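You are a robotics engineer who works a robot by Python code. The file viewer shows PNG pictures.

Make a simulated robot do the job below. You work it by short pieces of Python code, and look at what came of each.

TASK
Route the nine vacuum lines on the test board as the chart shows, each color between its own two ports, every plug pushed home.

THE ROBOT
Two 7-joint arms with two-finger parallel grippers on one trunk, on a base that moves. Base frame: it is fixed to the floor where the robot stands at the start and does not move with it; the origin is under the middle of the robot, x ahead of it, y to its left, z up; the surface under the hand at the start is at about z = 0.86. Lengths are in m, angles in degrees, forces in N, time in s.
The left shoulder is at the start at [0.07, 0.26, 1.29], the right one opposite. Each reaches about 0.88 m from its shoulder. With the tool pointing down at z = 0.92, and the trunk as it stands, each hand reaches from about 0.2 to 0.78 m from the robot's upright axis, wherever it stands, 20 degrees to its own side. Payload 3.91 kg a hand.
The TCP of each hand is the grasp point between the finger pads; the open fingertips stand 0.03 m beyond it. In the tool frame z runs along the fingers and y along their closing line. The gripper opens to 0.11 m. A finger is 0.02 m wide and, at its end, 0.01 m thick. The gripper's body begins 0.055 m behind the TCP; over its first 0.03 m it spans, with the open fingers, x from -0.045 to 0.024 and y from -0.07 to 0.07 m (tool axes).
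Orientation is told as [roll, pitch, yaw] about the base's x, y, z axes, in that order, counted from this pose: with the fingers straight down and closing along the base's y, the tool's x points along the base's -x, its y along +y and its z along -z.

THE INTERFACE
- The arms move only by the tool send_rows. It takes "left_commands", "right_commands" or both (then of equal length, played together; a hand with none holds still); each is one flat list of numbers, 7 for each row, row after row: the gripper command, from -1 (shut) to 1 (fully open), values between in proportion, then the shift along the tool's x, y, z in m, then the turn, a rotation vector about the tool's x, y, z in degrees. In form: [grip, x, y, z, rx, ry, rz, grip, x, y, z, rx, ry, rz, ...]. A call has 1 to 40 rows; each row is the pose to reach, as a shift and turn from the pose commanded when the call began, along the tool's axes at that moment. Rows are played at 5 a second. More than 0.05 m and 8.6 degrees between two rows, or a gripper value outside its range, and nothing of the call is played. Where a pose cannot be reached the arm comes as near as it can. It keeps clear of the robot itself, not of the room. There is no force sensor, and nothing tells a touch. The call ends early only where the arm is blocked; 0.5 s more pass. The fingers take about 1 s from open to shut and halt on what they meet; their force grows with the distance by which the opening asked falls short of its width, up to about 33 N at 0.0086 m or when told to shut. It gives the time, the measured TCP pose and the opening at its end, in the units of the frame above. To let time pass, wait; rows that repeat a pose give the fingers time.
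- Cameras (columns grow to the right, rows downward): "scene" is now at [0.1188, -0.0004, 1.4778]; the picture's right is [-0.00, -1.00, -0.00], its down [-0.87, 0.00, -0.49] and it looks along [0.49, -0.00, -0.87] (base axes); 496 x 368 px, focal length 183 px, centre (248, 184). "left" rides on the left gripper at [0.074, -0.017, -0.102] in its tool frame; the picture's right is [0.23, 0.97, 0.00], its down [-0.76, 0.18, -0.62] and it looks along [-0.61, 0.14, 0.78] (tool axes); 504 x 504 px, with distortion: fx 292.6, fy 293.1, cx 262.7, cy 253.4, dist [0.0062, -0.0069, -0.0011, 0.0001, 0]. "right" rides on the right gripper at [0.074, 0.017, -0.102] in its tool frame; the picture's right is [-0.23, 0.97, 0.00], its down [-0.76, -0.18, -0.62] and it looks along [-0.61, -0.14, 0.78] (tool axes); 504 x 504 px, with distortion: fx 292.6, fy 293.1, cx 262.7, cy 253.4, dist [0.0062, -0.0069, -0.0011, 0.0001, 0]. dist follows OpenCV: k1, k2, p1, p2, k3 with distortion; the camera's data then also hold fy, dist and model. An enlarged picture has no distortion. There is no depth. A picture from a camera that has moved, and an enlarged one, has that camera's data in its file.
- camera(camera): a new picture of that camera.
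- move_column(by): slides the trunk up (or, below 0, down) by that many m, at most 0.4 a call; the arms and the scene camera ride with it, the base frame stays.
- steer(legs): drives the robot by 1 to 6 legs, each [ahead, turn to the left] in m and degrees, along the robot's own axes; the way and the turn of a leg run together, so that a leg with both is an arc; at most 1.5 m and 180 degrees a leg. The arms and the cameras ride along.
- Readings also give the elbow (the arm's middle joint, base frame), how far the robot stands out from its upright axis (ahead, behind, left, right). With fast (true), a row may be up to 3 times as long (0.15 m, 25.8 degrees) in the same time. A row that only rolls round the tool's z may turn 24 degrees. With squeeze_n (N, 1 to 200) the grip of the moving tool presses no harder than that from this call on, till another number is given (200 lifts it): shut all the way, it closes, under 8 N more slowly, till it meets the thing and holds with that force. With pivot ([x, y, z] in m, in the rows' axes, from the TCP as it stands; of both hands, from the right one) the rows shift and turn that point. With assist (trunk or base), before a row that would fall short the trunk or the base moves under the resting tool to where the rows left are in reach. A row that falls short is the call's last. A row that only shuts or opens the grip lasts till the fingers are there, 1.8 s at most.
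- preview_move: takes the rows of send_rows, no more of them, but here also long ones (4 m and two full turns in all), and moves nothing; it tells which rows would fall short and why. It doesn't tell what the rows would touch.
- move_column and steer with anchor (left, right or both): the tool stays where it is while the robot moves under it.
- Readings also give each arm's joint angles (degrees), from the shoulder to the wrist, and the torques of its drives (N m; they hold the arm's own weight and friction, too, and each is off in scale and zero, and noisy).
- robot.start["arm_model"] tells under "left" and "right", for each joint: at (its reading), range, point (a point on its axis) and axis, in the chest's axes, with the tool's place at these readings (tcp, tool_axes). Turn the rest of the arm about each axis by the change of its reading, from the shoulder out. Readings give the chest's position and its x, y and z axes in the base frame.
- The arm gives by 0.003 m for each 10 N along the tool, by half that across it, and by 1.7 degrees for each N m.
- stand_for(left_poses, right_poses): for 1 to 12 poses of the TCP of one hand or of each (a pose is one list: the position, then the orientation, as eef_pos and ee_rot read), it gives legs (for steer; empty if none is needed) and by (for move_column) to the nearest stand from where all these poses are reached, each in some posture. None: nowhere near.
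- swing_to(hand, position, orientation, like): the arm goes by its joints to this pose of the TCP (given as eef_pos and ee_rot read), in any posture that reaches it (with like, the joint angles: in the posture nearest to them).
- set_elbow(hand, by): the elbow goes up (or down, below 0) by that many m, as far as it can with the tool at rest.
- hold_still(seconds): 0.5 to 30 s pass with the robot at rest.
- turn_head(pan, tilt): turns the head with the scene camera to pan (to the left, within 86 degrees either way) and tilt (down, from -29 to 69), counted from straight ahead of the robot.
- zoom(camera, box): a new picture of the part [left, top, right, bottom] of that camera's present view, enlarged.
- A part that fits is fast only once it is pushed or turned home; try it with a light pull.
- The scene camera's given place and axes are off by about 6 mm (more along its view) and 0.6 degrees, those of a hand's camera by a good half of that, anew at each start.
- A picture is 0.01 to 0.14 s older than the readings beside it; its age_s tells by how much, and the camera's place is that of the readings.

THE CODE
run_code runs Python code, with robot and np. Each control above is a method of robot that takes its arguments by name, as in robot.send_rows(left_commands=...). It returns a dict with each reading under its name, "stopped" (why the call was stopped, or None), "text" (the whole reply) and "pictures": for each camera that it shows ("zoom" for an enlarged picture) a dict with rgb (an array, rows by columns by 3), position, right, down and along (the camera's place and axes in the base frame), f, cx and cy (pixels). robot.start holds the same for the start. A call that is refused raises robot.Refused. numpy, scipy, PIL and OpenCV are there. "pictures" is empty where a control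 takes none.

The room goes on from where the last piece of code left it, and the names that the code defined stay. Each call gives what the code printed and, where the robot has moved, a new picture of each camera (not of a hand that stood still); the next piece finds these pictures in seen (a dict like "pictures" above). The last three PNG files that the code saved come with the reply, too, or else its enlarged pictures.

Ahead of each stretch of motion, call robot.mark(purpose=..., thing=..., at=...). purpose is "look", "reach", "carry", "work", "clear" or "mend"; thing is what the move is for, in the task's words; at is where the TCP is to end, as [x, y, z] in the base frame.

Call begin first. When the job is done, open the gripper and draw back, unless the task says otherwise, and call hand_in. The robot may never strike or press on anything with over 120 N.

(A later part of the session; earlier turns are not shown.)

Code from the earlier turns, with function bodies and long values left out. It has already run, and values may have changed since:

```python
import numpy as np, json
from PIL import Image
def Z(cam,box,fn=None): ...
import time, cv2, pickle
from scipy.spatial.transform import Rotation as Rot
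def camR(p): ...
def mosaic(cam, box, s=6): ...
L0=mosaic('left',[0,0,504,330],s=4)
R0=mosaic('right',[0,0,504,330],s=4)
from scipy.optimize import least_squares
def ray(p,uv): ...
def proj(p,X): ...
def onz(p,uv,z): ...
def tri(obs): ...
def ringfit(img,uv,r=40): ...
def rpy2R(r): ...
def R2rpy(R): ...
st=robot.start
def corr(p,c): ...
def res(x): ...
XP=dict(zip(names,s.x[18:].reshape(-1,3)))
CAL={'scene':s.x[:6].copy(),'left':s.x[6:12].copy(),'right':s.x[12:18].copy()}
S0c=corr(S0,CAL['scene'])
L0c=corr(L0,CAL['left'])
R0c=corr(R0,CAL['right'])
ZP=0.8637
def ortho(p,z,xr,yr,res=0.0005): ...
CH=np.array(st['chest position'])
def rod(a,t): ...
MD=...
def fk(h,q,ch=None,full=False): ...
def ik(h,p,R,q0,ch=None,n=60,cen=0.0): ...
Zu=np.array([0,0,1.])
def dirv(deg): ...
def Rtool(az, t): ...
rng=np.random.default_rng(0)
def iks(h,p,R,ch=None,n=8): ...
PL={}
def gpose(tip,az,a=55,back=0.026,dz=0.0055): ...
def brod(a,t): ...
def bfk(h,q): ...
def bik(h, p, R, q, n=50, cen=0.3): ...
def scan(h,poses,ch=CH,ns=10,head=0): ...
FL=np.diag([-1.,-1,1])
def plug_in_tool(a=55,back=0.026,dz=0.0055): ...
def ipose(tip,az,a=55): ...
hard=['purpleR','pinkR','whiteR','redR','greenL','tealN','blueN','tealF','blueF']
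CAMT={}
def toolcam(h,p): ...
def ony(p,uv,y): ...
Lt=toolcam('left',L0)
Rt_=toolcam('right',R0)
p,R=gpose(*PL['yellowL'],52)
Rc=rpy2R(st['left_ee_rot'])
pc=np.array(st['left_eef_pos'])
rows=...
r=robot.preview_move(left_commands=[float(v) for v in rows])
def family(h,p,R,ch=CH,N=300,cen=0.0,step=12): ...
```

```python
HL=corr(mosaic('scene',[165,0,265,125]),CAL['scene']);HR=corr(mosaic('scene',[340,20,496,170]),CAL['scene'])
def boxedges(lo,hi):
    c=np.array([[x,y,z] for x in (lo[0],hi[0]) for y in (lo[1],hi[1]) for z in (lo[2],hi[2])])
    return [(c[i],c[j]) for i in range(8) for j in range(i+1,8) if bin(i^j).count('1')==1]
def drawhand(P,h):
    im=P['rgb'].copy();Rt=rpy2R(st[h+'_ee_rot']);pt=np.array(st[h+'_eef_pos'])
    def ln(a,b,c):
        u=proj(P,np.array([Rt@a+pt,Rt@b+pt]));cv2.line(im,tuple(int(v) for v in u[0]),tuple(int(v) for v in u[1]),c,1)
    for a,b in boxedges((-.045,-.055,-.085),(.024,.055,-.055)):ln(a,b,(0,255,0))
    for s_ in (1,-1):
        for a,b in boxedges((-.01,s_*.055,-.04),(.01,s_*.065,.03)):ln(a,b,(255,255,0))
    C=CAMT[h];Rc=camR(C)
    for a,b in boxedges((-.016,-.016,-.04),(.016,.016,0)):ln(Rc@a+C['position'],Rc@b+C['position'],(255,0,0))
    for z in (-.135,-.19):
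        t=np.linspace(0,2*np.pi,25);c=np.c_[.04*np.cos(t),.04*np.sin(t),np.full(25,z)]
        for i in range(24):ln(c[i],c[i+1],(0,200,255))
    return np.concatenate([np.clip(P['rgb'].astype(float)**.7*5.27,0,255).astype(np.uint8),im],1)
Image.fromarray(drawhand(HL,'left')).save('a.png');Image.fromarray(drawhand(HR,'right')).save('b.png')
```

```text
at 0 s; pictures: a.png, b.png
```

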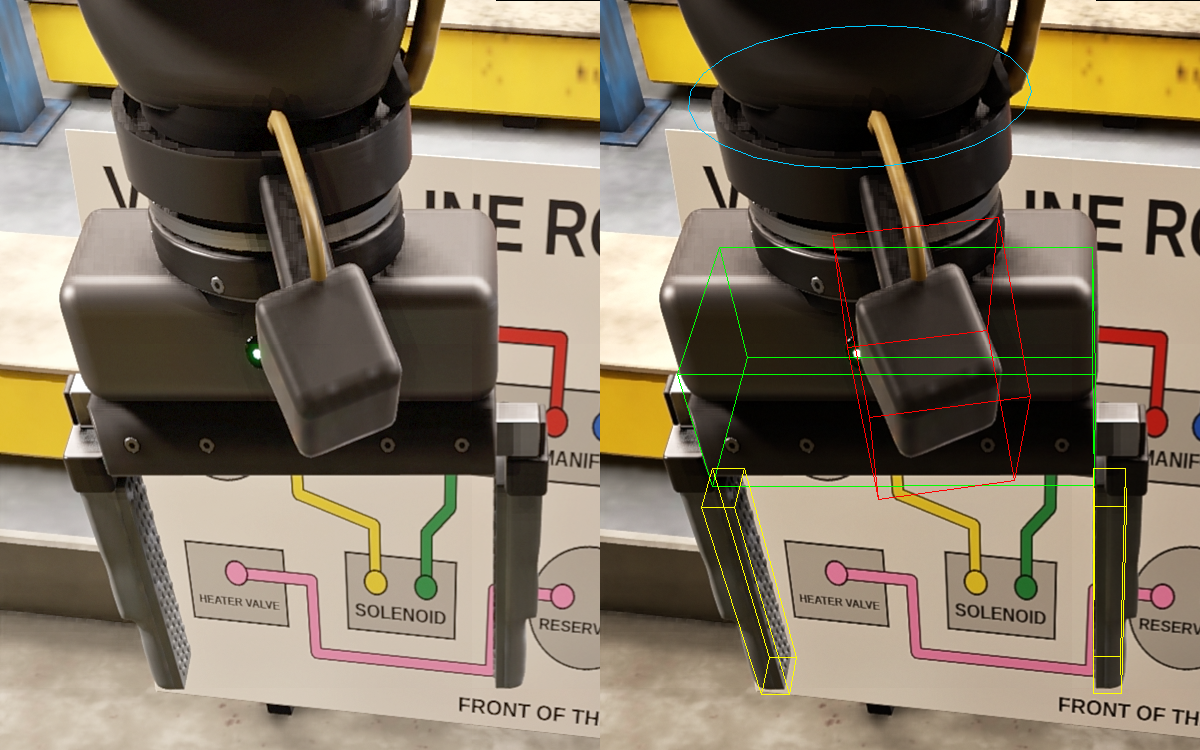

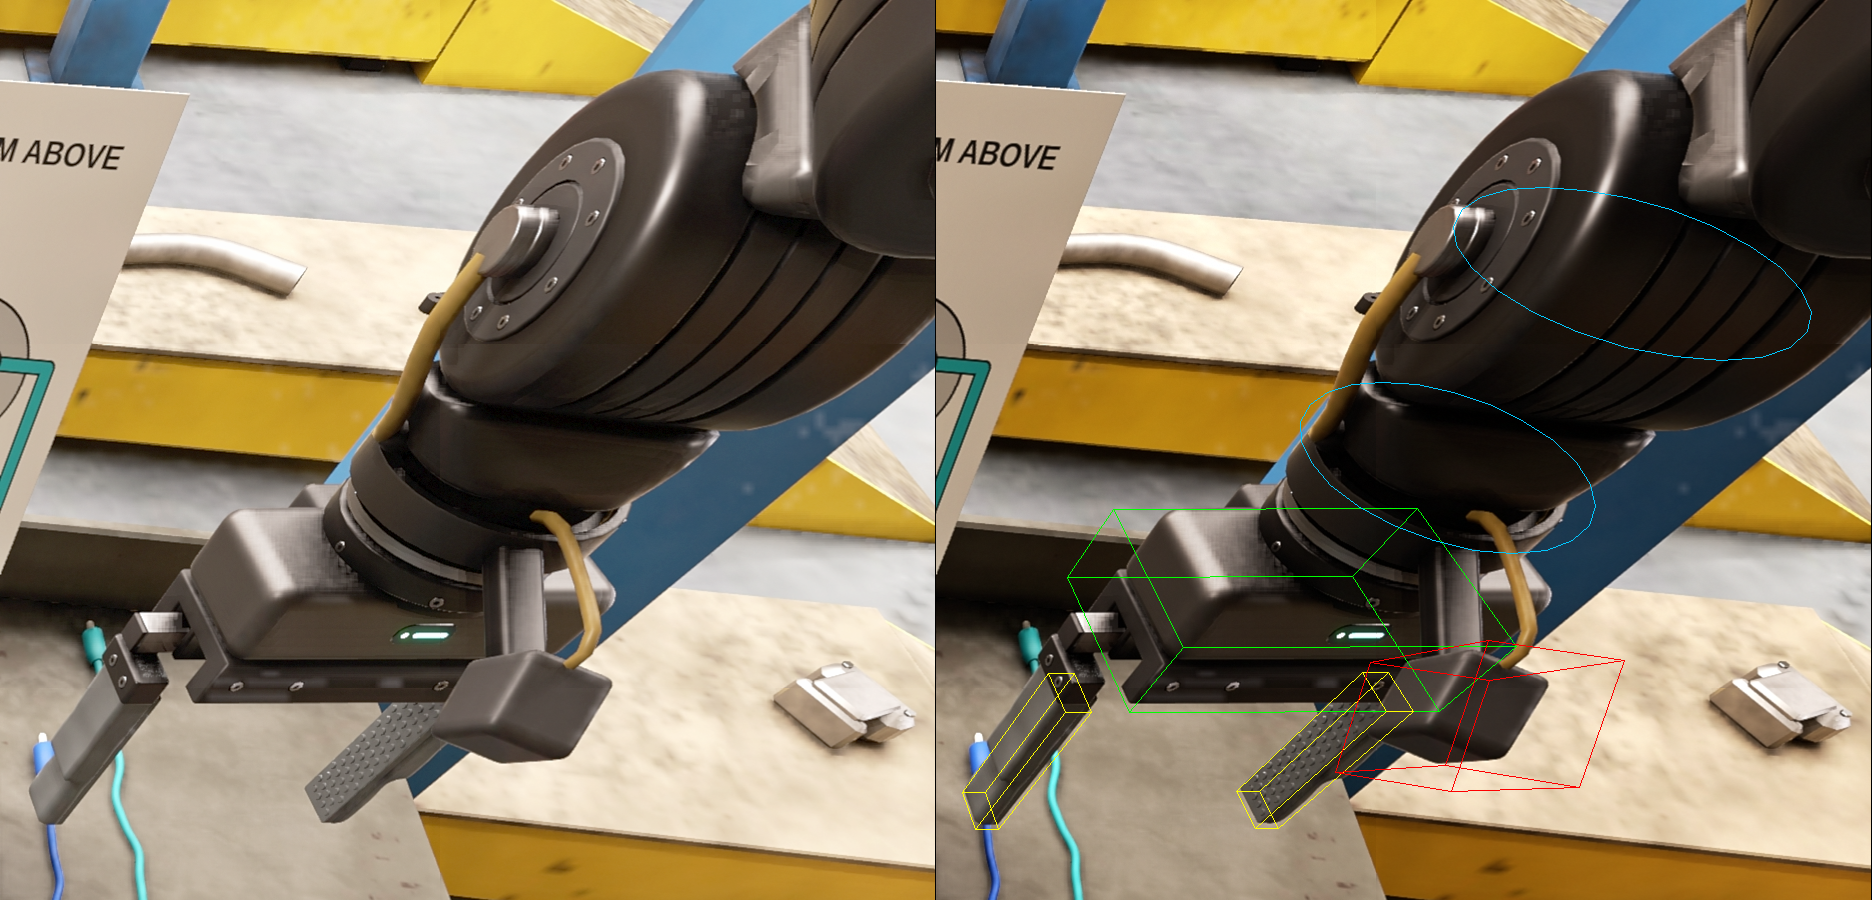

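```python
from scipy.interpolate import CubicSpline, PchipInterpolator
ZT=0.857
# obstacles
def topc(uvs,z): return np.array([onz(S0c,uv,z)[:2] for uv in uvs])
BOX={'heat':([(731,236),(843,247),(826,318),(707,305)],XP['heat'][2]),'sol':([(913,250),(1041,262),(1029,330),(895,317)],XP['s1'][2]),'purge':([(1346,302),(1478,316),(1478,391),(1339,377)],XP['p1'][2]),'tank':([(1557,340),(1668,351),(1676,427),(1558,414)],XP['tank'][2]),'man':([(1084,127),(1344,156),(1341,215),(1070,186)],XP['m1'][2]),'sen':([(1406,180),(1496,189),(1497,247),(1404,238)],XP['sen'][2]),'board':([(670,352),(1706,486),(1668,205),(770,110)],0.866)}
Ub=(XP['m5']-XP['m1'])[:2];Ub/=np.linalg.norm(Ub);Vb=np.array([-Ub[1],Ub[0]]);BM=np.stack([Ub,Vb],1)
OBS=[]
for k,(uvs,z) in BOX.items():
    c=topc(uvs,z)@BM;OBS.append((k,'box',c.min(0),c.max(0),z))
for k,uv,e,z in (('egr',(816,130),(871,130),XP['egr'][2]),('reg',(968,147),(1014,147),XP['reg'][2]),('res',(1186,306),(1252,306),XP['r1'][2]),('can',(1627,206),(1699,206),XP['c1'][2])):
    c=onz(S0c,uv,z)[:2];OBS.append((k,'cyl',c,np.linalg.norm(onz(S0c,e,z)[:2]-c)+.002,z))
cb=np.array([onz(S0c,(1670,85),.875)[:2],onz(S0c,(900,3),.875)[:2]])@BM
OBS.append(('chart','box',np.array([-0.36,cb[:,1].min()-.005]),np.array([cb[:,0].max()+.01,cb[:,1].min()+.15]),1.2))
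for o in OBS: print(o[0],np.round(o[2],3),np.round(o[3],3),round(o[4],3))
PLUGGED={}
def sdist(P,skip=()):
    out={'table':P[:,2]-ZT}
    obs=OBS+[('plug_'+k,'cyl',XP[k][:2],.007,XP[k][2]+.034) for k in PLUGGED]
    for k,t,a,b,z in obs:
        if k in skip: continue
        if t=='box':
            u=P[:,:2]@BM;d=np.maximum(a-u,u-b);dh=np.where((d<0).all(1),d.max(1),np.linalg.norm(np.maximum(d,0),axis=1))
        else: dh=np.linalg.norm(P[:,:2]-a,axis=1)-b
        dv=P[:,2]-z
        out[k]=np.where((dh<0)&(dv<0),np.maximum(dh,dv),np.hypot(np.maximum(dh,0),np.maximum(dv,0)))
    return out
def bpts(lo,hi,s=.006):
    g=np.stack(np.meshgrid(*[np.linspace(a,b,max(2,int(abs(b-a)/s)+2)) for a,b in zip(lo,hi)],indexing='ij'),-1)
    m=np.zeros(g.shape[:3],bool);m[[0,-1]]=1;m[:,[0,-1]]=1;m[:,:,[0,-1]]=1
    return g[m]
def handpts(h,w):
    C=CAMT[h];D={}
    D['finger']=np.concatenate([bpts((-.01,s*w/2,.005),(.01,s*(w/2+.01),.03),.004) for s in (1,-1)]+[bpts((-.011,s*w/2,-.055),(.011,s*(w/2+.015),.005)) for s in (1,-1)])
    D['body']=np.concatenate([bpts((-.024,-.057,-.1),(.024,.057,-.055),.008),bpts((-.045,-.035,-.1),(0,.035,-.058),.008)])
    D['cam']=bpts((-.013,-.013,-.028),(.013,.013,.002))@camR(C).T+C['position']
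    t=np.linspace(0,2*np.pi,20)
    D['wrist']=np.concatenate([np.c_[r*np.cos(t),r*np.sin(t),np.full(20,z)] for z,r in ((-.115,.04),(-.14,.05),(-.165,.065),(-.19,.07),(-.22,.065))])
    return D
def clear(h,poses,w=.014,n=4,skip=()):
    D=handpts(h,w);best={}
    for i,(p,R) in enumerate(poses):
        for part,pts in D.items():
            for k,d in sdist(pts@R.T+p,skip).items():
                m=d.min()
                if m<best.get((part,k),(9,0))[0]:best[(part,k)]=(m,i)
    b=sorted(best.items(),key=lambda a:a[1][0])[:n]
    return ', '.join('%s-%s %.0fmm@%d'%(k[0],k[1],v[0]*1000,v[1]) for k,v in b)
def gposeC(tip,az,a=48,cfg='D',back=0.0275,dz=0.0055):
    p,R=gpose(np.array(tip,float),az,a,back,dz);return p,(R@FL if cfg=='D' else R)
def inhand(a=48,cfg='D',back=0.0275,dz=0.0055):
    p,R=gposeC(np.zeros(3),0,a,cfg,back,dz);return R.T@(-p),R.T@dirv(0)
def iposeC(tip,lean,ih):
    # ih=(tip, axis) in the tool frame; plug axis straight down, hand body toward azimuth lean
    tp,ax=ih;b=np.array([0,0,-1.]);b=b-ax*(b@ax);b/=np.linalg.norm(b)
    Mt=np.stack([ax,b,np.cross(ax,b)],1);l=dirv(lean);Mw=np.stack([-Zu,l,np.cross(-Zu,l)],1)
    R=Mw@Mt.T;return np.array(tip)-R@tp,R
def ease(s): return s*s*(3-2*s)
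GP=np.array([0,0,.025])
def path(keys,n=None,r0=0,r1=1,long=False,vmax=.04,wmax=7.5,via=()):
    # keys: [start pose, end pose]; via: points of the fingertip centre; turn runs from share r0 to r1 of the way
    (p0,R0_),(p1,R1_)=keys
    W=np.array([p0+R0_@GP]+[np.array(v,float) for v in via]+[p1+R1_@GP])
    L=np.r_[0,np.cumsum(np.linalg.norm(np.diff(W,axis=0),axis=1)**.6+1e-6)];L/=L[-1]
    cs=PchipInterpolator(L,W)
    rv=Rot.from_matrix(R0_.T@R1_).as_rotvec();an=np.linalg.norm(rv)
    if long: rv=rv*(an-2*np.pi)/an
    S=np.linspace(0,1,601);Rs=R0_@Rot.from_rotvec(ease(np.clip((S-r0)/(r1-r0),0,1))[:,None]*rv).as_matrix()
    Ps=cs(S)-Rs@GP
    dl=np.linalg.norm(np.diff(Ps,axis=0),axis=1)/vmax
    da=np.degrees((Rot.from_matrix(Rs[:-1]).inv()*Rot.from_matrix(Rs[1:])).magnitude())/wmax
    c=np.r_[0,np.cumsum((dl**4+da**4)**.25+1e-9)]
    if n is None: n=max(2,int(np.ceil(c[-1]))+3)
    k=np.arange(n)+.5;v=np.minimum(1,np.minimum(k,n-k)/3.);u=np.cumsum(v)/v.sum()
    idx=np.clip(np.searchsorted(c,u*c[-1]),0,600);idx[-1]=600
    return [(Ps[i],Rs[i]) for i in idx]
def follow(h,poses,q0,ch=None,head=0,show=True):
    ch=CH if ch is None else ch;Rb=Rot.from_euler('z',head,degrees=True).as_matrix()
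    q=np.array([q0],float);out=[]
    for p,R in poses:
        q,e,mg,P=bik(h,(Rb.T@(p-ch))[None],(Rb.T@R)[None],q,n=12,cen=.15);out.append((q[0],e[0],mg[0],P[0]@Rb.T+ch))
    if show: print('  follow %s: n %d, max err %.4f, min margin %.0f@%d, max step %.0f, end'%(h,len(out),max(o[1] for o in out),min(o[2] for o in out),np.argmin([o[2] for o in out]),max(np.abs(np.diff([q0]+[o[0] for o in out],axis=0)).max(1))),out[-1][0].round().astype(int),'elbow',out[-1][3][3].round(2))
    return out
for dz in (0,.06,.12):
  for cfg,a in (('U',50),('D',48),('U',42),('D',40)):
    for lean in (100,135):
      g=gposeC(*PL['yellowL'],a,cfg);ih=inhand(a,cfg);ip=iposeC(XP['s1']+[0,0,.02],lean,ih)
      sc,q,P=scan('left',[ip],CH+[0,0,dz],ns=30)
      pa=path([ip,g],via=[XP['s1']+[0,.02,.08],[.36,.57,.92]],r0=.15,r1=.85)
      print(dz,cfg,a,lean,q[0].round(),end='');follow('left',pa,q[0],CH+[0,0,dz])
```

```text
heat [-0.352  0.475] [-0.271  0.532] 0.899
sol [-0.229  0.481] [-0.142  0.536] 0.903
purge [0.052 0.478] [0.136 0.536] 0.903
tank [0.186 0.475] [0.256 0.531] 0.897
man [-0.135  0.594] [0.045 0.647] 0.913
sen [0.089 0.596] [0.15  0.648] 0.897
board [-0.382  0.456] [0.285 0.679] 0.866
egr [0.654 0.217] 0.039 0.917
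reg [0.645 0.114] 0.033 0.909
res [ 0.51  -0.032] 0.043 0.913
can [ 0.568 -0.311] 0.048 0.937
chart [-0.36   0.786] [0.298 0.941] 1.2
0 U 50 100 [ 75.  42. -89. 100. -46.   4.  64.]  follow left: n 20, max err 0.0741, min margin 0@15, max step 7, end [  86   46 -147  113  -84  -47   81] elbow [0.34 0.52 1.24]
0 U 50 135 [ 60.  42. -72. 116. -55. -33.  97.]  follow left: n 21, max err 0.0743, min margin 0@16, max step 6, end [  86   46 -147  113  -84  -47   81] elbow [0.34 0.52 1.24]
0 D 48 100 [  76.   43.  -93.  101.  -41.    6. -116.]  follow left: n 20, max err 0.0562, min margin 0@15, max step 7, end [  87   49 -147  113  -84  -47 -103] elbow [0.33 0.53 1.25]
0 D 48 135 [ 54.  41. -64. 117. -56. -35. -87.]  follow left: n 21, max err 0.0564, min margin 0@16, max step 7, end [  87   49 -147  113  -84  -47 -103] elbow [0.33 0.53 1.25]
0 U 42 100 [ 75.  45. -97. 100. -32.  10.  62.]  follow left: n 20, max err 0.0019, min margin 0@15, max step 7, end [  90   57 -143  114  -78  -46   63] elbow [0.29 0.57 1.27]
0 U 42 135 [ 39.  39. -47. 117. -55. -37.  80.]  follow left: n 21, max err 0.0021, min margin 0@16, max step 8, end [  90   57 -143  114  -78  -46   63] elbow [0.29 0.57 1.27]
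0 D 40 100 [  68.   46.  -86.   99.  -37.   10. -122.]  follow left: n 20, max err 0.0000, min margin 0@16, max step 6, end [  90   60 -140  114  -77  -46 -122] elbow [0.27 0.58 1.27]
0 D 40 135 [  36.   40.  -45.  117.  -52.  -37. -104.]  follow left: n 21, max err 0.0000, min margin 0@17, max step 8, end [  90   60 -140  114  -77  -46 -122] elbow [0.27 0.58 1.27]
0.06 U 50 100 [ 67.  40. -88.  94. -43.   3.  57.]  follow left: n 20, max err 0.0198, min margin 0@15, max step 7, end [  76   44 -144  102  -79  -49   75] elbow [0.34 0.51 1.26]
0.06 U 50 135 [ 46.  39. -63. 110. -50. -36.  81.]  follow left: n 21, max err 0.0201, min margin 0@16, max step 7, end [  76   44 -144  102  -79  -49   75] elbow [0.34 0.51 1.26]
0.06 D 48 100 [  66.   41.  -88.   94.  -41.    4. -124.]  follow left: n 20, max err 0.0000, min margin 0@16, max step 6, end [  76   47 -143  103  -77  -50 -110] elbow [0.33 0.53 1.26]
0.06 D 48 135 [  40.   39.  -56.  110.  -50.  -37. -104.]  follow left: n 21, max err 0.0001, min margin 0@17, max step 8, end [  77   47 -143  103  -77  -50 -110] elbow [0.33 0.53 1.26]
0.06 U 42 100 [ 69.  43. -97.  93. -29.  10.  56.]  follow left: n 20, max err 0.0000, min margin 0@16, max step 8, end [  73   58 -129  104  -74  -52   54] elbow [0.28 0.57 1.27]
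0.06 U 42 135 [ 27.  35. -40. 110. -48. -37.  62.]  follow left: n 21, max err 0.0000, min margin 0@17, max step 8, end [  73   58 -128  104  -74  -52   54] elbow [0.28 0.57 1.27]
0.06 D 40 100 [  68.   43.  -98.   93.  -26.   12. -125.]  follow left: n 20, max err 0.0000, min margin 2@16, max step 8, end [  73   60 -126  104  -72  -51 -131] elbow [0.26 0.58 1.27]
0.06 D 40 135 [  22.   33.  -34.  110.  -48.  -37. -123.]  follow left: n 21, max err 0.0000, min margin 1@17, max step 9, end [  72   61 -125  104  -73  -51 -131] elbow [0.26 0.58 1.27]
0.12 U 50 100 [ 64.  37. -95.  87. -35.   5.  52.]  follow left: n 20, max err 0.0000, min margin 0@16, max step 7, end [  62   46 -130   89  -74  -55   62] elbow [0.31 0.52 1.26]
0.12 U 50 135 [ 37.  37. -59. 102. -41. -35.  67.]  follow left: n 21, max err 0.0000, min margin 0@17, max step 8, end [  62   46 -130   89  -74  -55   62] elbow [0.31 0.52 1.26]
0.12 D 48 100 [  67.   38. -102.   87.  -28.    8. -126.]  follow left: n 20, max err 0.0000, min margin 1@16, max step 8, end [  62   49 -128   91  -72  -55 -123] elbow [0.3  0.53 1.27]
0.12 D 48 135 [  37.   38.  -63.  102.  -36.  -34. -115.]  follow left: n 21, max err 0.0000, min margin 1@17, max step 8, end [  62   49 -128   91  -72  -55 -123] elbow [0.3  0.53 1.27]
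0.12 U 42 100 [ 62.  39. -97.  85. -26.  12.  50.]  follow left: n 20, max err 0.0000, min margin 6@16, max step 9, end [  59   57 -117   93  -65  -55   42] elbow [0.26 0.56 1.28]
0.12 U 42 135 [ 19.  30. -35. 102. -41. -34.  46.]  follow left: n 21, max err 0.0000, min margin 5@16, max step 10, end [  58   57 -114   93  -66  -56   41] elbow [0.26 0.56 1.28]
0.12 D 40 100 [  63.   39. -101.   84.  -21.   15. -129.]  follow left: n 20, max err 0.0000, min margin 8@16, max step 9, end [  61   58 -119   94  -62  -53 -141] elbow [0.26 0.57 1.29]
0.12 D 40 135 [  31.   40.  -61.  102.  -23.  -28. -125.]  follow left: n 21, max err 0.0000, min margin 7@16, max step 10, end [  59   58 -116   94  -62  -54 -142] elbow [0.25 0.57 1.28]
at 0 s; pictures: none, as the robot has not moved
```

```python
CMD={h:(np.array(st[h+'_eef_pos']),rpy2R([0,0,0])) for h in ('left','right')}
CMD['left']=(np.array([.4546,.0485,1.2329]),rpy2R([0,0,0]));CMD['right']=(np.array([.4145,-.3247,1.133]),rpy2R([0,0,0]))
WID={'left':.11,'right':.11};LAST=dict(st);LOG=[]
def mkrows(h,poses,w):
    pc,Rc=CMD[h];w=np.broadcast_to(w,(len(poses),));rows=[]
    for (p,R),wi in zip(poses,w):
        rows+=[float(np.clip(2*wi/.11-1,-1,1))]+[float(v) for v in Rc.T@(p-pc)]+[float(v) for v in Rot.from_matrix(Rc.T@R).as_rotvec(degrees=True)]
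    return rows
def preview(h,poses,w=.03):
    if len(poses)>40: poses=[poses[i] for i in np.unique(np.linspace(0,len(poses)-1,40).round().astype(int))]
    return robot.preview_move(**{h+'_commands':mkrows(h,poses,w)})['text']
def meas(h,r=None):
    r=LAST if r is None else r
    return np.array(r[h+'_eef_pos']),rpy2R(r[h+'_ee_rot'])
def report(h):
    p,R=meas(h);pc,Rc=CMD[h]
    print(h,'t',LAST['t'],'pos',p.round(4),'err mm',((p-pc)*1000).round(1),'deg',Rot.from_matrix(R@Rc.T).as_rotvec(degrees=True).round(2),'open',LAST[h+'_opening'],'q',np.round(LAST[h+'_joint angles']).astype(int),'chest z',LAST['chest position'][2],'stopped',LAST['stopped'])
def go(moves,**kw):
    # moves: {hand:(poses,widths)}
    n=max(len(v[0]) for v in moves.values());M={}
    for h,(ps,w) in moves.items():
        w=list(np.broadcast_to(WID[h] if w is None else w,(len(ps),)));M[h]=(list(ps)+[ps[-1]]*(n-len(ps)),w+[w[-1]]*(n-len(ps)))
    for i in range(0,n,40):
        r=robot.send_rows(**{h+'_commands':mkrows(h,ps[i:i+40],w[i:i+40]) for h,(ps,w) in M.items()},**kw)
        LAST.update(r)
        for h,(ps,w) in M.items(): CMD[h]=ps[i:i+40][-1];WID[h]=w[i:i+40][-1]
        LOG.append((dict((k,v) for k,v in r.items() if k!='pictures'),dict(CMD)))
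        if r['stopped'] or 'short' in r['text']:
            print('!!',r['text']);break
    for h in M: report(h)
    return r
def up(pose,d): return (pose[0]+np.array(d,float)*(Zu if np.ndim(d)==0 else 1),pose[1])
def mark(purpose,thing,pose): robot.mark(purpose=purpose,thing=thing,at=[float(round(v,3)) for v in pose[0]])
g=gposeC(*PL['redR']);pre=up(g,.05)
pa=path([CMD['left'],pre],long=True,via=[[.43,-.08,1.07]],wmax=8.3)
print(len(pa),preview('left',pa+[g]))
o=follow('left',pa+[g],st['left_joint angles'])
print(clear('left',pa,.05),'|',clear('left',[g],.034))
family('left',*g,step=15)
print('min dist to right fingers',min(np.linalg.norm((np.concatenate(list(handpts('left',.05).values()))@R.T+p)[:,None]-(handpts('right',.11)['finger'][::20]@CMD['right'][1].T+CMD['right'][0]),axis=2).min() for p,R in pa))
```

```text
35 left hand would fall short: row 9, 10, 11, 12, 13, 14, 15, 16, 17, 18, 19, 20, 21, 22, 23, 24, 25, 26, 27, 28, 29, 30, 31, 32, 33, 34, 35, 36 (row 9: the arm would meet the robot's body; short by 0.008 m and 6.0 degrees; another posture of the arm reaches the last pose; with assist the robot looks for a place from which the rows are in reach)
  follow left: n 36, max err 0.0175, min margin 0@8, max step 24, end [ 57 -12 -91  71 -38 -11  56] elbow [0.37 0.15 1.09]
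finger-tank 24mm@34, finger-board 42mm@34, cam-res 51mm@29, finger-table 51mm@34 | finger-table 1mm@0, finger-board 10mm@0, body-purge 16mm@0, finger-tank 25mm@0
   6 [ 37 -17 -55  66 -58 -33  27] elbow [0.29 0.12 1.02]
   9 [ 45 -14 -71  68 -51 -22  40] elbow [0.33 0.14 1.04]
   11 [ 56 -12 -90  71 -39 -11  55] elbow [0.37 0.15 1.09]
   9 [  65  -14 -105   73  -27   -5   67] elbow [0.39 0.14 1.13]
   6 [  74  -17 -120   74  -14   -2   81] elbow [0.41 0.12 1.18]
min dist to right fingers 0.06306579645719397
at 0 s; pictures: scene
```

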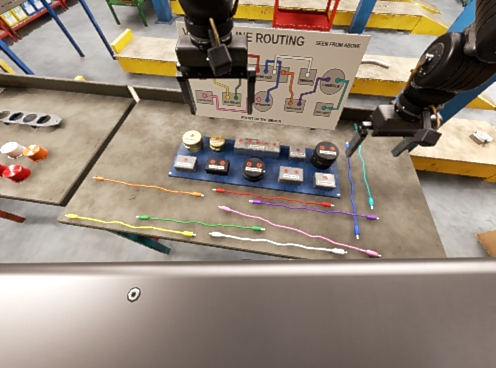

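```python
def resample(Ps,Rs,vmax=.04,wmax=7.8,ramp=3.):
    dl=np.linalg.norm(np.diff(Ps,axis=0),axis=1)/vmax
    da=np.degrees((Rot.from_matrix(Rs[:-1]).inv()*Rot.from_matrix(Rs[1:])).magnitude())/wmax
    c=np.r_[0,np.cumsum((dl**6+da**6)**(1/6)+1e-9)]
    n=max(2,int(np.ceil(c[-1]+ramp)))
    k=np.arange(n)+.5;v=np.minimum(1,np.minimum(k,n-k)/ramp);u=np.cumsum(v)/v.sum()
    idx=np.clip(np.searchsorted(c,u*c[-1]),0,len(Ps)-1);idx[-1]=len(Ps)-1
    return [(Ps[i],Rs[i]) for i in idx]
def chest(): 
    return np.array(LAST['chest position']),np.array(LAST['chest axes']).T
def jpath(h,goal,q1,via=(),start=None,q0=None,r0=0,r1=1,**kw):
    # orientation from a joint-space line, fingertip along a spline through via
    start=CMD[h] if start is None else start
    q0=np.array(LAST[h+'_joint angles'] if q0 is None else q0,float)
    S=np.linspace(0,1,801);e=np.clip((S-r0)/(r1-r0),0,1)
    if r0>0 or r1<1: e=.5*e+.5*ease(e)
    _,Rs,_,_=bfk(h,q0+(np.array(q1)-q0)*e[:,None]);Rs=chest()[1]@Rs
    a=Rot.from_matrix(Rs[0].T@start[1]).as_rotvec();b=Rot.from_matrix(Rs[-1].T@goal[1]).as_rotvec()
    Rs=Rs@Rot.from_rotvec((1-e)[:,None]*a+e[:,None]*b).as_matrix()
    W=np.array([start[0]+start[1]@GP]+[np.array(v,float) for v in via]+[goal[0]+goal[1]@GP])
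    L=np.r_[0,np.cumsum(np.linalg.norm(np.diff(W,axis=0),axis=1)**.7+1e-6)];L/=L[-1]
    return resample(PchipInterpolator(L,W)(S)-Rs@GP,Rs,**kw)
def line(a,b,n):
    rv=Rot.from_matrix(a[1].T@b[1]).as_rotvec()
    return [(a[0]+(b[0]-a[0])*s,a[1]@Rot.from_rotvec(rv*s).as_matrix()) for s in (np.arange(1,n+1)/n)]
pre=up(g,.04)
pa=jpath('left',pre,[56,-12,-90,71,-39,-11,55],via=[[.45,-.1,1.05]],wmax=8.2)
print(len(pa),preview('left',pa+[g]))
o=follow('left',pa+[g],st['left_joint angles'])
print(clear('left',pa,.05))
print('min dist to right fingers',min(np.linalg.norm((np.concatenate(list(handpts('left',.05).values()))@R.T+p)[:,None]-(handpts('right',.11)['finger'][::20]@CMD['right'][1].T+CMD['right'][0]),axis=2).min() for p,R in pa))
for p,R in pa[::4]: print(p.round(3),R[:,2].round(2),R[:,0].round(2))
```

```text
36 left hand would fall short: row 25, 26, 27, 28, 29, 30, 31, 32, 33, 34, 35, 36, 37 (row 25: joint 2 at its end (1 is at the shoulder); short by 0.01 m and 249.0 degrees; another posture of the arm reaches the last pose; with assist the robot looks for a place from which the rows are in reach)
  follow left: n 37, max err 0.0000, min margin 4@0, max step 8, end [ 55 -12 -87  70 -41 -13  52] elbow [0.37 0.15 1.08]
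finger-tank 20mm@33, finger-board 32mm@35, finger-table 41mm@35, body-purge 47mm@35
min dist to right fingers 0.06690612638597591
[0.455 0.047 1.23 ] [-0.   -0.01 -1.  ] [-1.   -0.03  0.  ]
[0.455 0.013 1.186] [-0.04 -0.12 -0.99] [-0.89 -0.45  0.09]
[ 0.455 -0.026  1.139] [-0.09 -0.25 -0.96] [-0.52 -0.82  0.26]
[ 0.455 -0.065  1.096] [-0.13 -0.37 -0.92] [ 0.02 -0.93  0.37]
[ 0.453 -0.103  1.058] [-0.16 -0.48 -0.86] [ 0.54 -0.78  0.33]
[ 0.444 -0.143  1.023] [-0.17 -0.57 -0.8 ] [ 0.9  -0.43  0.11]
[ 0.429 -0.182  0.991] [-0.17 -0.65 -0.74] [ 0.98 -0.   -0.22]
[ 0.41  -0.222  0.962] [-0.14 -0.7  -0.7 ] [ 0.75  0.38 -0.54]
[ 0.388 -0.262  0.935] [-0.11 -0.73 -0.67] [ 0.3   0.62 -0.72]
at 0 s; pictures: scene
```

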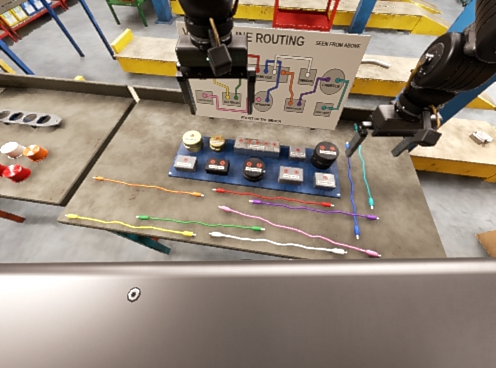

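```python
def mkrows(h,poses,w):
    pc,Rc=CMD[h];w=np.broadcast_to(w,(len(poses),));rows=[];prev=np.zeros(3)
    for (p,R),wi in zip(poses,w):
        rv=Rot.from_matrix(Rc.T@R).as_rotvec(degrees=True);an=np.linalg.norm(rv)
        if an>1e-6:
            rv=min([rv*(an+k)/an for k in (0,-360,360)],key=lambda v:np.linalg.norm(v-prev))
        prev=rv
        rows+=[float(np.clip(2*wi/.11-1,-1,1))]+[float(v) for v in Rc.T@(p-pc)]+[float(v) for v in rv]
    return rows
def steps(h,poses):
    r=np.array(mkrows(h,poses,0)).reshape(-1,7);d=np.diff(np.r_[np.zeros((1,7)),r],axis=0)
    return np.linalg.norm(d[:,1:4],axis=1).max().round(4),np.linalg.norm(d[:,4:],axis=1).max().round(2)
pa=jpath('left',pre,[56,-12,-90,71,-39,-11,55],via=[[.45,-.1,1.05]],wmax=7.5)
print(len(pa),steps('left',pa),preview('left',pa+[g]))
```

```text
39 (np.float64(0.0152), np.float64(10.29)) every row is in reach
at 0 s; pictures: scene
```

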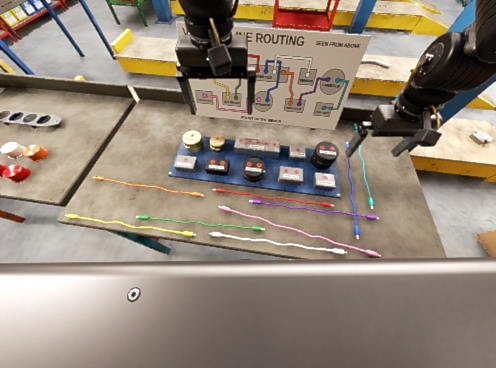

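```python
PROF=dict(rn=.0025,ln=.012,rb=.00675,lb=.036,lt=.044,rt=.004)
def perp(d):
    a=np.cross(d,[0,0,1.]) if abs(d[2])<.9 else np.cross(d,[1.,0,0]);a/=np.linalg.norm(a);return a,np.cross(d,a)
def plugparts(pr):
    return {'nip':[(0,pr['rn']-.0009),(.001,pr['rn']),(pr['ln'],pr['rn'])],'body':[(pr['ln'],pr['rb']-.0005),(pr['ln']+.0005,pr['rb']),(pr['lb'],pr['rb']),(pr['lt'],pr['rt'])]}
TH=np.linspace(0,2*np.pi,96,endpoint=False)
def circ(tip,d,part,ab=None):
    a,b=perp(d) if ab is None else ab
    return np.concatenate([tip-s*d+r*(np.cos(TH)[:,None]*a+np.sin(TH)[:,None]*b) for s,r in part])
def hullpoly(P,X):
    uv=proj(P,X);i=cv2.convexHull(uv.astype(np.float32),returnPoints=False)[:,0];return uv,i
def inpoly(poly,pts,m=0):
    poly=poly.astype(np.float32);return np.array([cv2.pointPolygonTest(poly,(float(u),float(v)),True)>-m for u,v in pts])
def silh(P,tip,d,pr=PROF,step=2.5,occ=(),parts=('nip','body')):
    out=[];pp=plugparts(pr);H={}
    for k in pp:
        uv,i=hullpoly(P,circ(tip,d,pp[k]));H[k]=(uv,i)
    hose=hullpoly(P,circ(tip,d,[(pr['lt'],.0032),(pr['lt']+.02,.004)]));hose=hose[0][hose[1]]
    for k in parts:
        uv,i=H[k];c=uv[i].mean(0);j=np.roll(i,-1);L=np.linalg.norm(uv[j]-uv[i],axis=1);cum=np.r_[0,np.cumsum(L)]
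        t=np.arange(0,cum[-1],step);e=np.searchsorted(cum,t,'right')-1;f=(t-cum[e])/L[e]
        pt=uv[i[e]]*(1-f[:,None])+uv[j[e]]*f[:,None];tv=(uv[j[e]]-uv[i[e]])/L[e][:,None];n=np.c_[tv[:,1],-tv[:,0]];n*=np.sign(((pt-c)*n).sum(1))[:,None]
        o='body' if k=='nip' else 'nip'
        keep=~inpoly(H[o][0][H[o][1]],pt,2)&~inpoly(hose,pt,1)
        for q in occ: keep&=~inpoly(q,pt,2)
        out.append((k,i[e][keep],j[e][keep],f[keep],pt[keep],n[keep]))
    return out
def edges(P,pt,n,rad):
    if 'lab' not in P:
        l=cv2.cvtColor(P['rgb'].astype(np.float32)/255,cv2.COLOR_RGB2Lab);P['lab']=cv2.GaussianBlur(l,(0,0),.7)
    t=np.arange(-rad-1,rad+1.01,.25);g=pt[:,None]+t[None,:,None]*n[:,None]-.5
    v=cv2.remap(P['lab'],g[...,0].astype(np.float32),g[...,1].astype(np.float32),cv2.INTER_CUBIC,borderMode=cv2.BORDER_REPLICATE)
    gr=np.linalg.norm((v[:,8:]-v[:,:-8])*[.8,1,1],axis=2);tt=t[4:-4]
    k=(gr*np.exp(-.5*(tt/(rad*1.1))**2)).argmax(1)
    W=np.maximum(gr-.6*gr[np.arange(len(k)),k][:,None],0)*(np.abs(tt[None]-tt[k][:,None])<2)
    return (W*tt).sum(1)/(W.sum(1)+1e-9),gr[np.arange(len(k)),k]
def fitplug(views,model,x0,sig,radmm=(2.5,1.5,.8,.5,.4),occs=None,parts=('nip','body'),gmin=8):
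    # model(x)->(tip,d,prof); sig: prior sigmas
    x=np.array(x0,float);sig=np.array(sig,float);x0=x.copy()
    for rm in radmm:
        tip,d,pr=model(x);M=[];ab=perp(d)
        for vi,P in enumerate(views):
            ppm=P['f']/((tip-P['position'])@P['along'])/1000
            for k,i,j,f,pt,n in silh(P,tip,d,pr,step=max(1.5,ppm*.4),occ=occs[vi] if occs else (),parts=parts):
                if len(pt)==0: continue
                t,gq=edges(P,pt,n,max(2.,rm*ppm));ok=gq>gmin
                M.append((P,k,i[ok],j[ok],f[ok],(pt+t[:,None]*n)[ok],n[ok],max(.4,ppm*rm*.15),np.sqrt(np.minimum(gq[ok]/25,1))))
        def rs(x):
            tip,d,pr=model(x);pp=plugparts(pr);a=ab[0]-d*(ab[0]@d);a/=np.linalg.norm(a);r=[]
            for P,k,i,j,f,e,n,s,w in M:
                uv=proj(P,circ(tip,d,pp[k],(a,np.cross(d,a))));u=((uv[i]*(1-f[:,None])+uv[j]*f[:,None]-e)*n).sum(1)/s
                r.append(.5*w*np.sign(u)*np.sqrt(np.log1p(u*u)))
            return np.concatenate(r+[(x-x0)/sig])
        s=least_squares(rs,x,x_scale=sig,max_nfev=25);x=s.x
    cov=np.linalg.inv(s.jac.T@s.jac)
    return x,np.sqrt(np.diag(cov)),M
def showfit(P,tip,d,pr=PROF,M=None,size=500,half=.035,extra=(),ctr=None):
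    c=proj(P,tip-.02*d if ctr is None else ctr);r=half*P['f']/((tip-P['position'])@P['along']);k=size/(2*r)
    A=np.array([[k,0,size/2-k*c[0]+.5*k-.5],[0,k,size/2-k*c[1]+.5*k-.5]]);im=cv2.warpAffine(P['rgb'],A,(size,size),flags=cv2.INTER_CUBIC)
    T=lambda uv:(((np.asarray(uv)-c)*k+size/2-.5)*16).round().astype(np.int32)
    for part in plugparts(pr).values():
        uv,i=hullpoly(P,circ(tip,d,part));cv2.polylines(im,[T(uv[i])],True,(0,255,255),1,cv2.LINE_AA,4)
    for X in extra: cv2.polylines(im,[T(proj(P,X))],True,(255,0,255),1,cv2.LINE_AA,4)
    for m in (M or ()):
        if m[0] is P:
            for e in m[5][::2]: cv2.circle(im,tuple(int(v) for v in T(e)),16,(255,255,0),-1,cv2.LINE_AA,4)
    return im
def save(ims,fn='a.png'): Image.fromarray(np.concatenate(ims,1)).save(fn)
ims=[]
for k,views in (('redR',[R0c,S0c]),('redL',[L0c,S0c]),('tealN',[R0c,S0c])):
    t0_,a0=PL[k]
    mod=lambda x:(x[:3],dirv(x[3])*np.cos(x[4])+Zu*np.sin(x[4]),dict(rn=x[5],ln=x[6],rb=x[7],lb=x[8],lt=x[9],rt=x[10]))
    x,sd,M=fitplug(views,mod,np.r_[t0_,a0,0,list(PROF.values())],[.003,.003,.003,5,.05]+[.001]*6)
    print(k,x.round(5),(sd*1000).round(2))
    ims.append(showfit(views[0],*mod(x),M))
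save(ims)
```

```text
redR [ 3.736900e-01 -3.198200e-01  8.633600e-01 -9.869858e+01  2.340000e-03
  2.500000e-03  1.206000e-02  6.780000e-03  3.630000e-02  4.432000e-02
  4.010000e-03] [5.000e-02 7.000e-02 3.400e-01 9.885e+01 1.230e+01 3.000e-02 1.000e-01
 2.000e-02 1.900e-01 1.800e-01 9.000e-02]
redL [ 4.415800e-01  1.225200e-01  8.639300e-01  8.125084e+01 -7.270000e-03
  2.460000e-03  1.221000e-02  6.760000e-03  3.621000e-02  4.421000e-02
  4.020000e-03] [8.0000e-02 1.1000e-01 4.0000e-01 1.5058e+02 1.5760e+01 4.0000e-02
 1.6000e-01 3.0000e-02 3.0000e-01 2.9000e-01 1.4000e-01]
tealN [ 3.5995000e-01 -4.5474000e-01  8.6370000e-01  1.7144884e+02
 -8.8500000e-03  2.5400000e-03  1.2810000e-02  6.8400000e-03
  3.5770000e-02  4.3930000e-02  3.9800000e-03] [7.0000e-02 1.6000e-01 3.7000e-01 3.6308e+02 1.5320e+01 3.0000e-02
 1.5000e-01 2.0000e-02 2.3000e-01 2.4000e-01 1.2000e-01]
at 0 s; pictures: a.png
```

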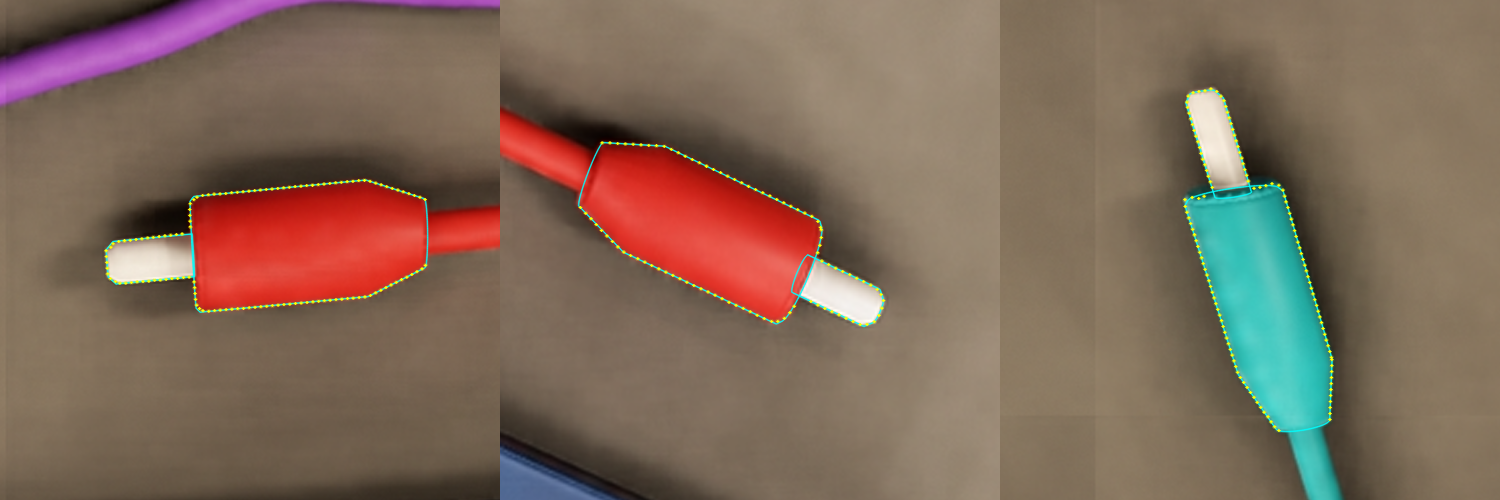

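```python
PROF.update(ln=.0121,lb=.0362,lt=.0442,rb=.00677)
def fittable(views,tip,az,z=None,**kw):
    z=ZP if z is None else z
    mod=lambda x:(np.array([x[0],x[1],z]),dirv(x[2]),PROF)
    x,sd,M=fitplug(views,mod,[tip[0],tip[1],az],[.004,.004,8],**kw);return mod(x)[0],x[2],M
for k in PL:
    if k in('tealF','blueF'): t,a,M=fittable([R0c,S0c],*PL[k])
    else: t,a,M=fittable([S0c],*PL[k])
    PL[k]=(t,a);print(k,t.round(4),round(a,1),end='; ')
g=gposeC(*PL['redR']);pre=up(g,.04)
pa=jpath('left',pre,[56,-12,-90,71,-39,-11,55],via=[[.45,-.1,1.05]],wmax=7.5)
mark('reach','red line, right plug',g)
try:
    go({'left':(pa,np.linspace(.11,.034,len(pa)))})
except robot.Refused as e: print('refused',e)
```

```text
orangeL [0.4979 0.5932 0.8637] 79.6; orangeR [0.4169 0.1536 0.8637] -100.0; redL [0.4417 0.1226 0.8637] 81.3; redR [ 0.3735 -0.3196  0.8637] -98.7; purpleL [ 0.394  -0.0142  0.8637] 81.3; purpleR [ 0.3233 -0.466   0.8637] -101.3; pinkL [0.3723 0.0951 0.8637] 72.1; pinkR [ 0.2024 -0.4262  0.8637] -107.9; greenL [0.3365 0.3799 0.8637] 83.7; greenR [ 0.2889 -0.0652  0.8637] -96.0; yellowL [0.3434 0.626  0.8637] 81.5; yellowR [0.2724 0.1639 0.8637] -98.5; whiteL [0.2769 0.1209 0.8637] 82.0; whiteR [ 0.2134 -0.3221  0.8637] -98.2; blueN [ 0.2557 -0.3704  0.8637] 169.5; tealN [ 0.3597 -0.4547  0.8637] 171.2; tealF [ 0.7908 -0.5206  0.8637] -7.9; blueF [ 0.6742 -0.4509  0.8637] -11.0; left t 8.2 pos [ 0.3802 -0.2759  0.9247] err mm [ 0.2  1.1 -1. ] deg [-0.1   0.02 -0.02] open 0.0339 q [ 54 -12 -79  75 -49 -17  53] chest z 1.2921 stopped None
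at 8 s; pictures: scene, left
```

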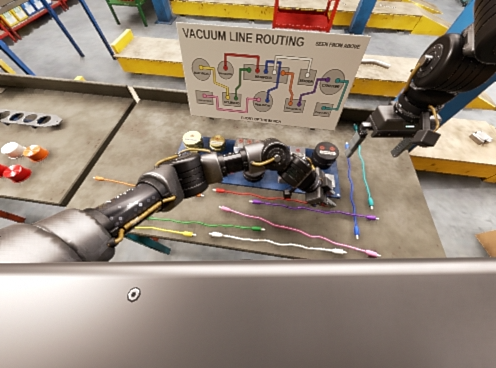

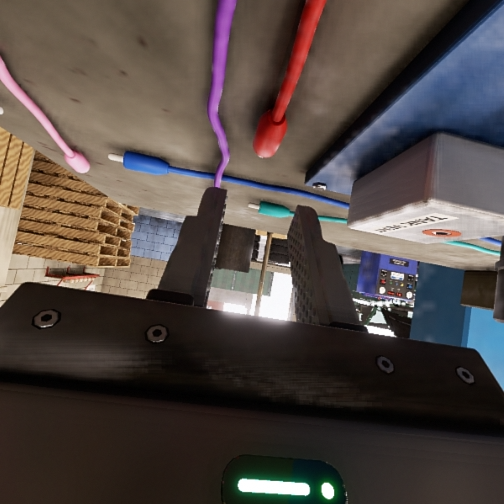

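```python
C=mosaic('scene',[175,18,372,135]);Image.fromarray(C['rgb']).save('a.png')
L1=mosaic('left',[60,100,504,330],s=4);Image.fromarray(L1['rgb']).save('b.png')
R1=mosaic('right',[160,0,504,240],s=4);Image.fromarray(R1['rgb']).save('c.png')
S1=mosaic('scene',[240,130,390,260])
print(LAST['text'])
for P in (L1,R1,S1): print({a:b for a,b in P.items() if a!='rgb'})
```

```text
t: 8.2
left_eef_pos: [0.3802, -0.2759, 0.9247]
left_ee_rot: [0.0, -48.1, -98.7]
left_opening: 0.0339
left_joint angles: [54.3, -12.2, -79.0, 74.6, -49.0, -16.9, 53.0]
left_joint torques: [22.98, -9.5, 8.14, 5.56, 1.6, 0.49, -0.01]
left_elbow: [0.3667, 0.1508, 1.0797]
right_eef_pos: [0.4145, -0.325, 1.1329]
right_ee_rot: [0.0, 0.0, 0.0]
right_opening: 0.1102
right_joint angles: [-35.4, 144.0, 28.9, 129.8, -47.8, 19.3, 167.7]
right_joint torques: [10.39, 6.25, 4.66, -1.24, -0.07, 0.0, 0.04]
right_elbow: [0.2729, -0.4736, 1.5343]
left joints allow a turn about the tool's z of: [270.0, -70.0]
trunk travel left (down, up): [-0.8, 0.14]
robot x, y, heading: [-0.0033, 0.0008, 0.2]
stands out: [0.494, 0.284, 0.327, 0.55]
chest position: [0.0005, 0.0003, 1.2921]
chest axes: [[1.0, 0.0, -0.0002], [0.0, 1.0, 0.0002], [0.0002, -0.0002, 1.0]]
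head pan, tilt: [-0.1, 60.9]
{'position': array([ 0.3816, -0.1502,  0.9382]), 'right': array([ 0.9858,  0.0038, -0.1674]), 'down': array([ 0.1673, -0.0719,  0.9833]), 'along': array([-0.0083, -0.9974, -0.0715]), 'f': 1171.2, 'cx': 810.4, 'cy': 612.0, 'age_s': 0.031}
{'position': array([ 0.3408, -0.3076,  1.2338]), 'right': array([2.287e-01, 9.735e-01, 2.000e-04]), 'down': array([ 0.7611, -0.179 ,  0.6233]), 'along': array([ 0.6068, -0.1424, -0.782 ]), 'f': 1172.7, 'cx': 410.7, 'cy': 1011.4, 'age_s': 0.045}
{'position': array([ 1.1890e-01, -5.0000e-04,  1.4792e+00]), 'right': array([-2.1e-03, -1.0e+00, -2.0e-04]), 'down': array([-0.8735,  0.0019, -0.4868]), 'along': array([ 4.868e-01, -8.000e-04, -8.735e-01]), 'f': 1096.4, 'cx': 48.0, 'cy': 324.0, 'age_s': 0.019}
at 8 s; pictures: a.png, b.png, c.png
```

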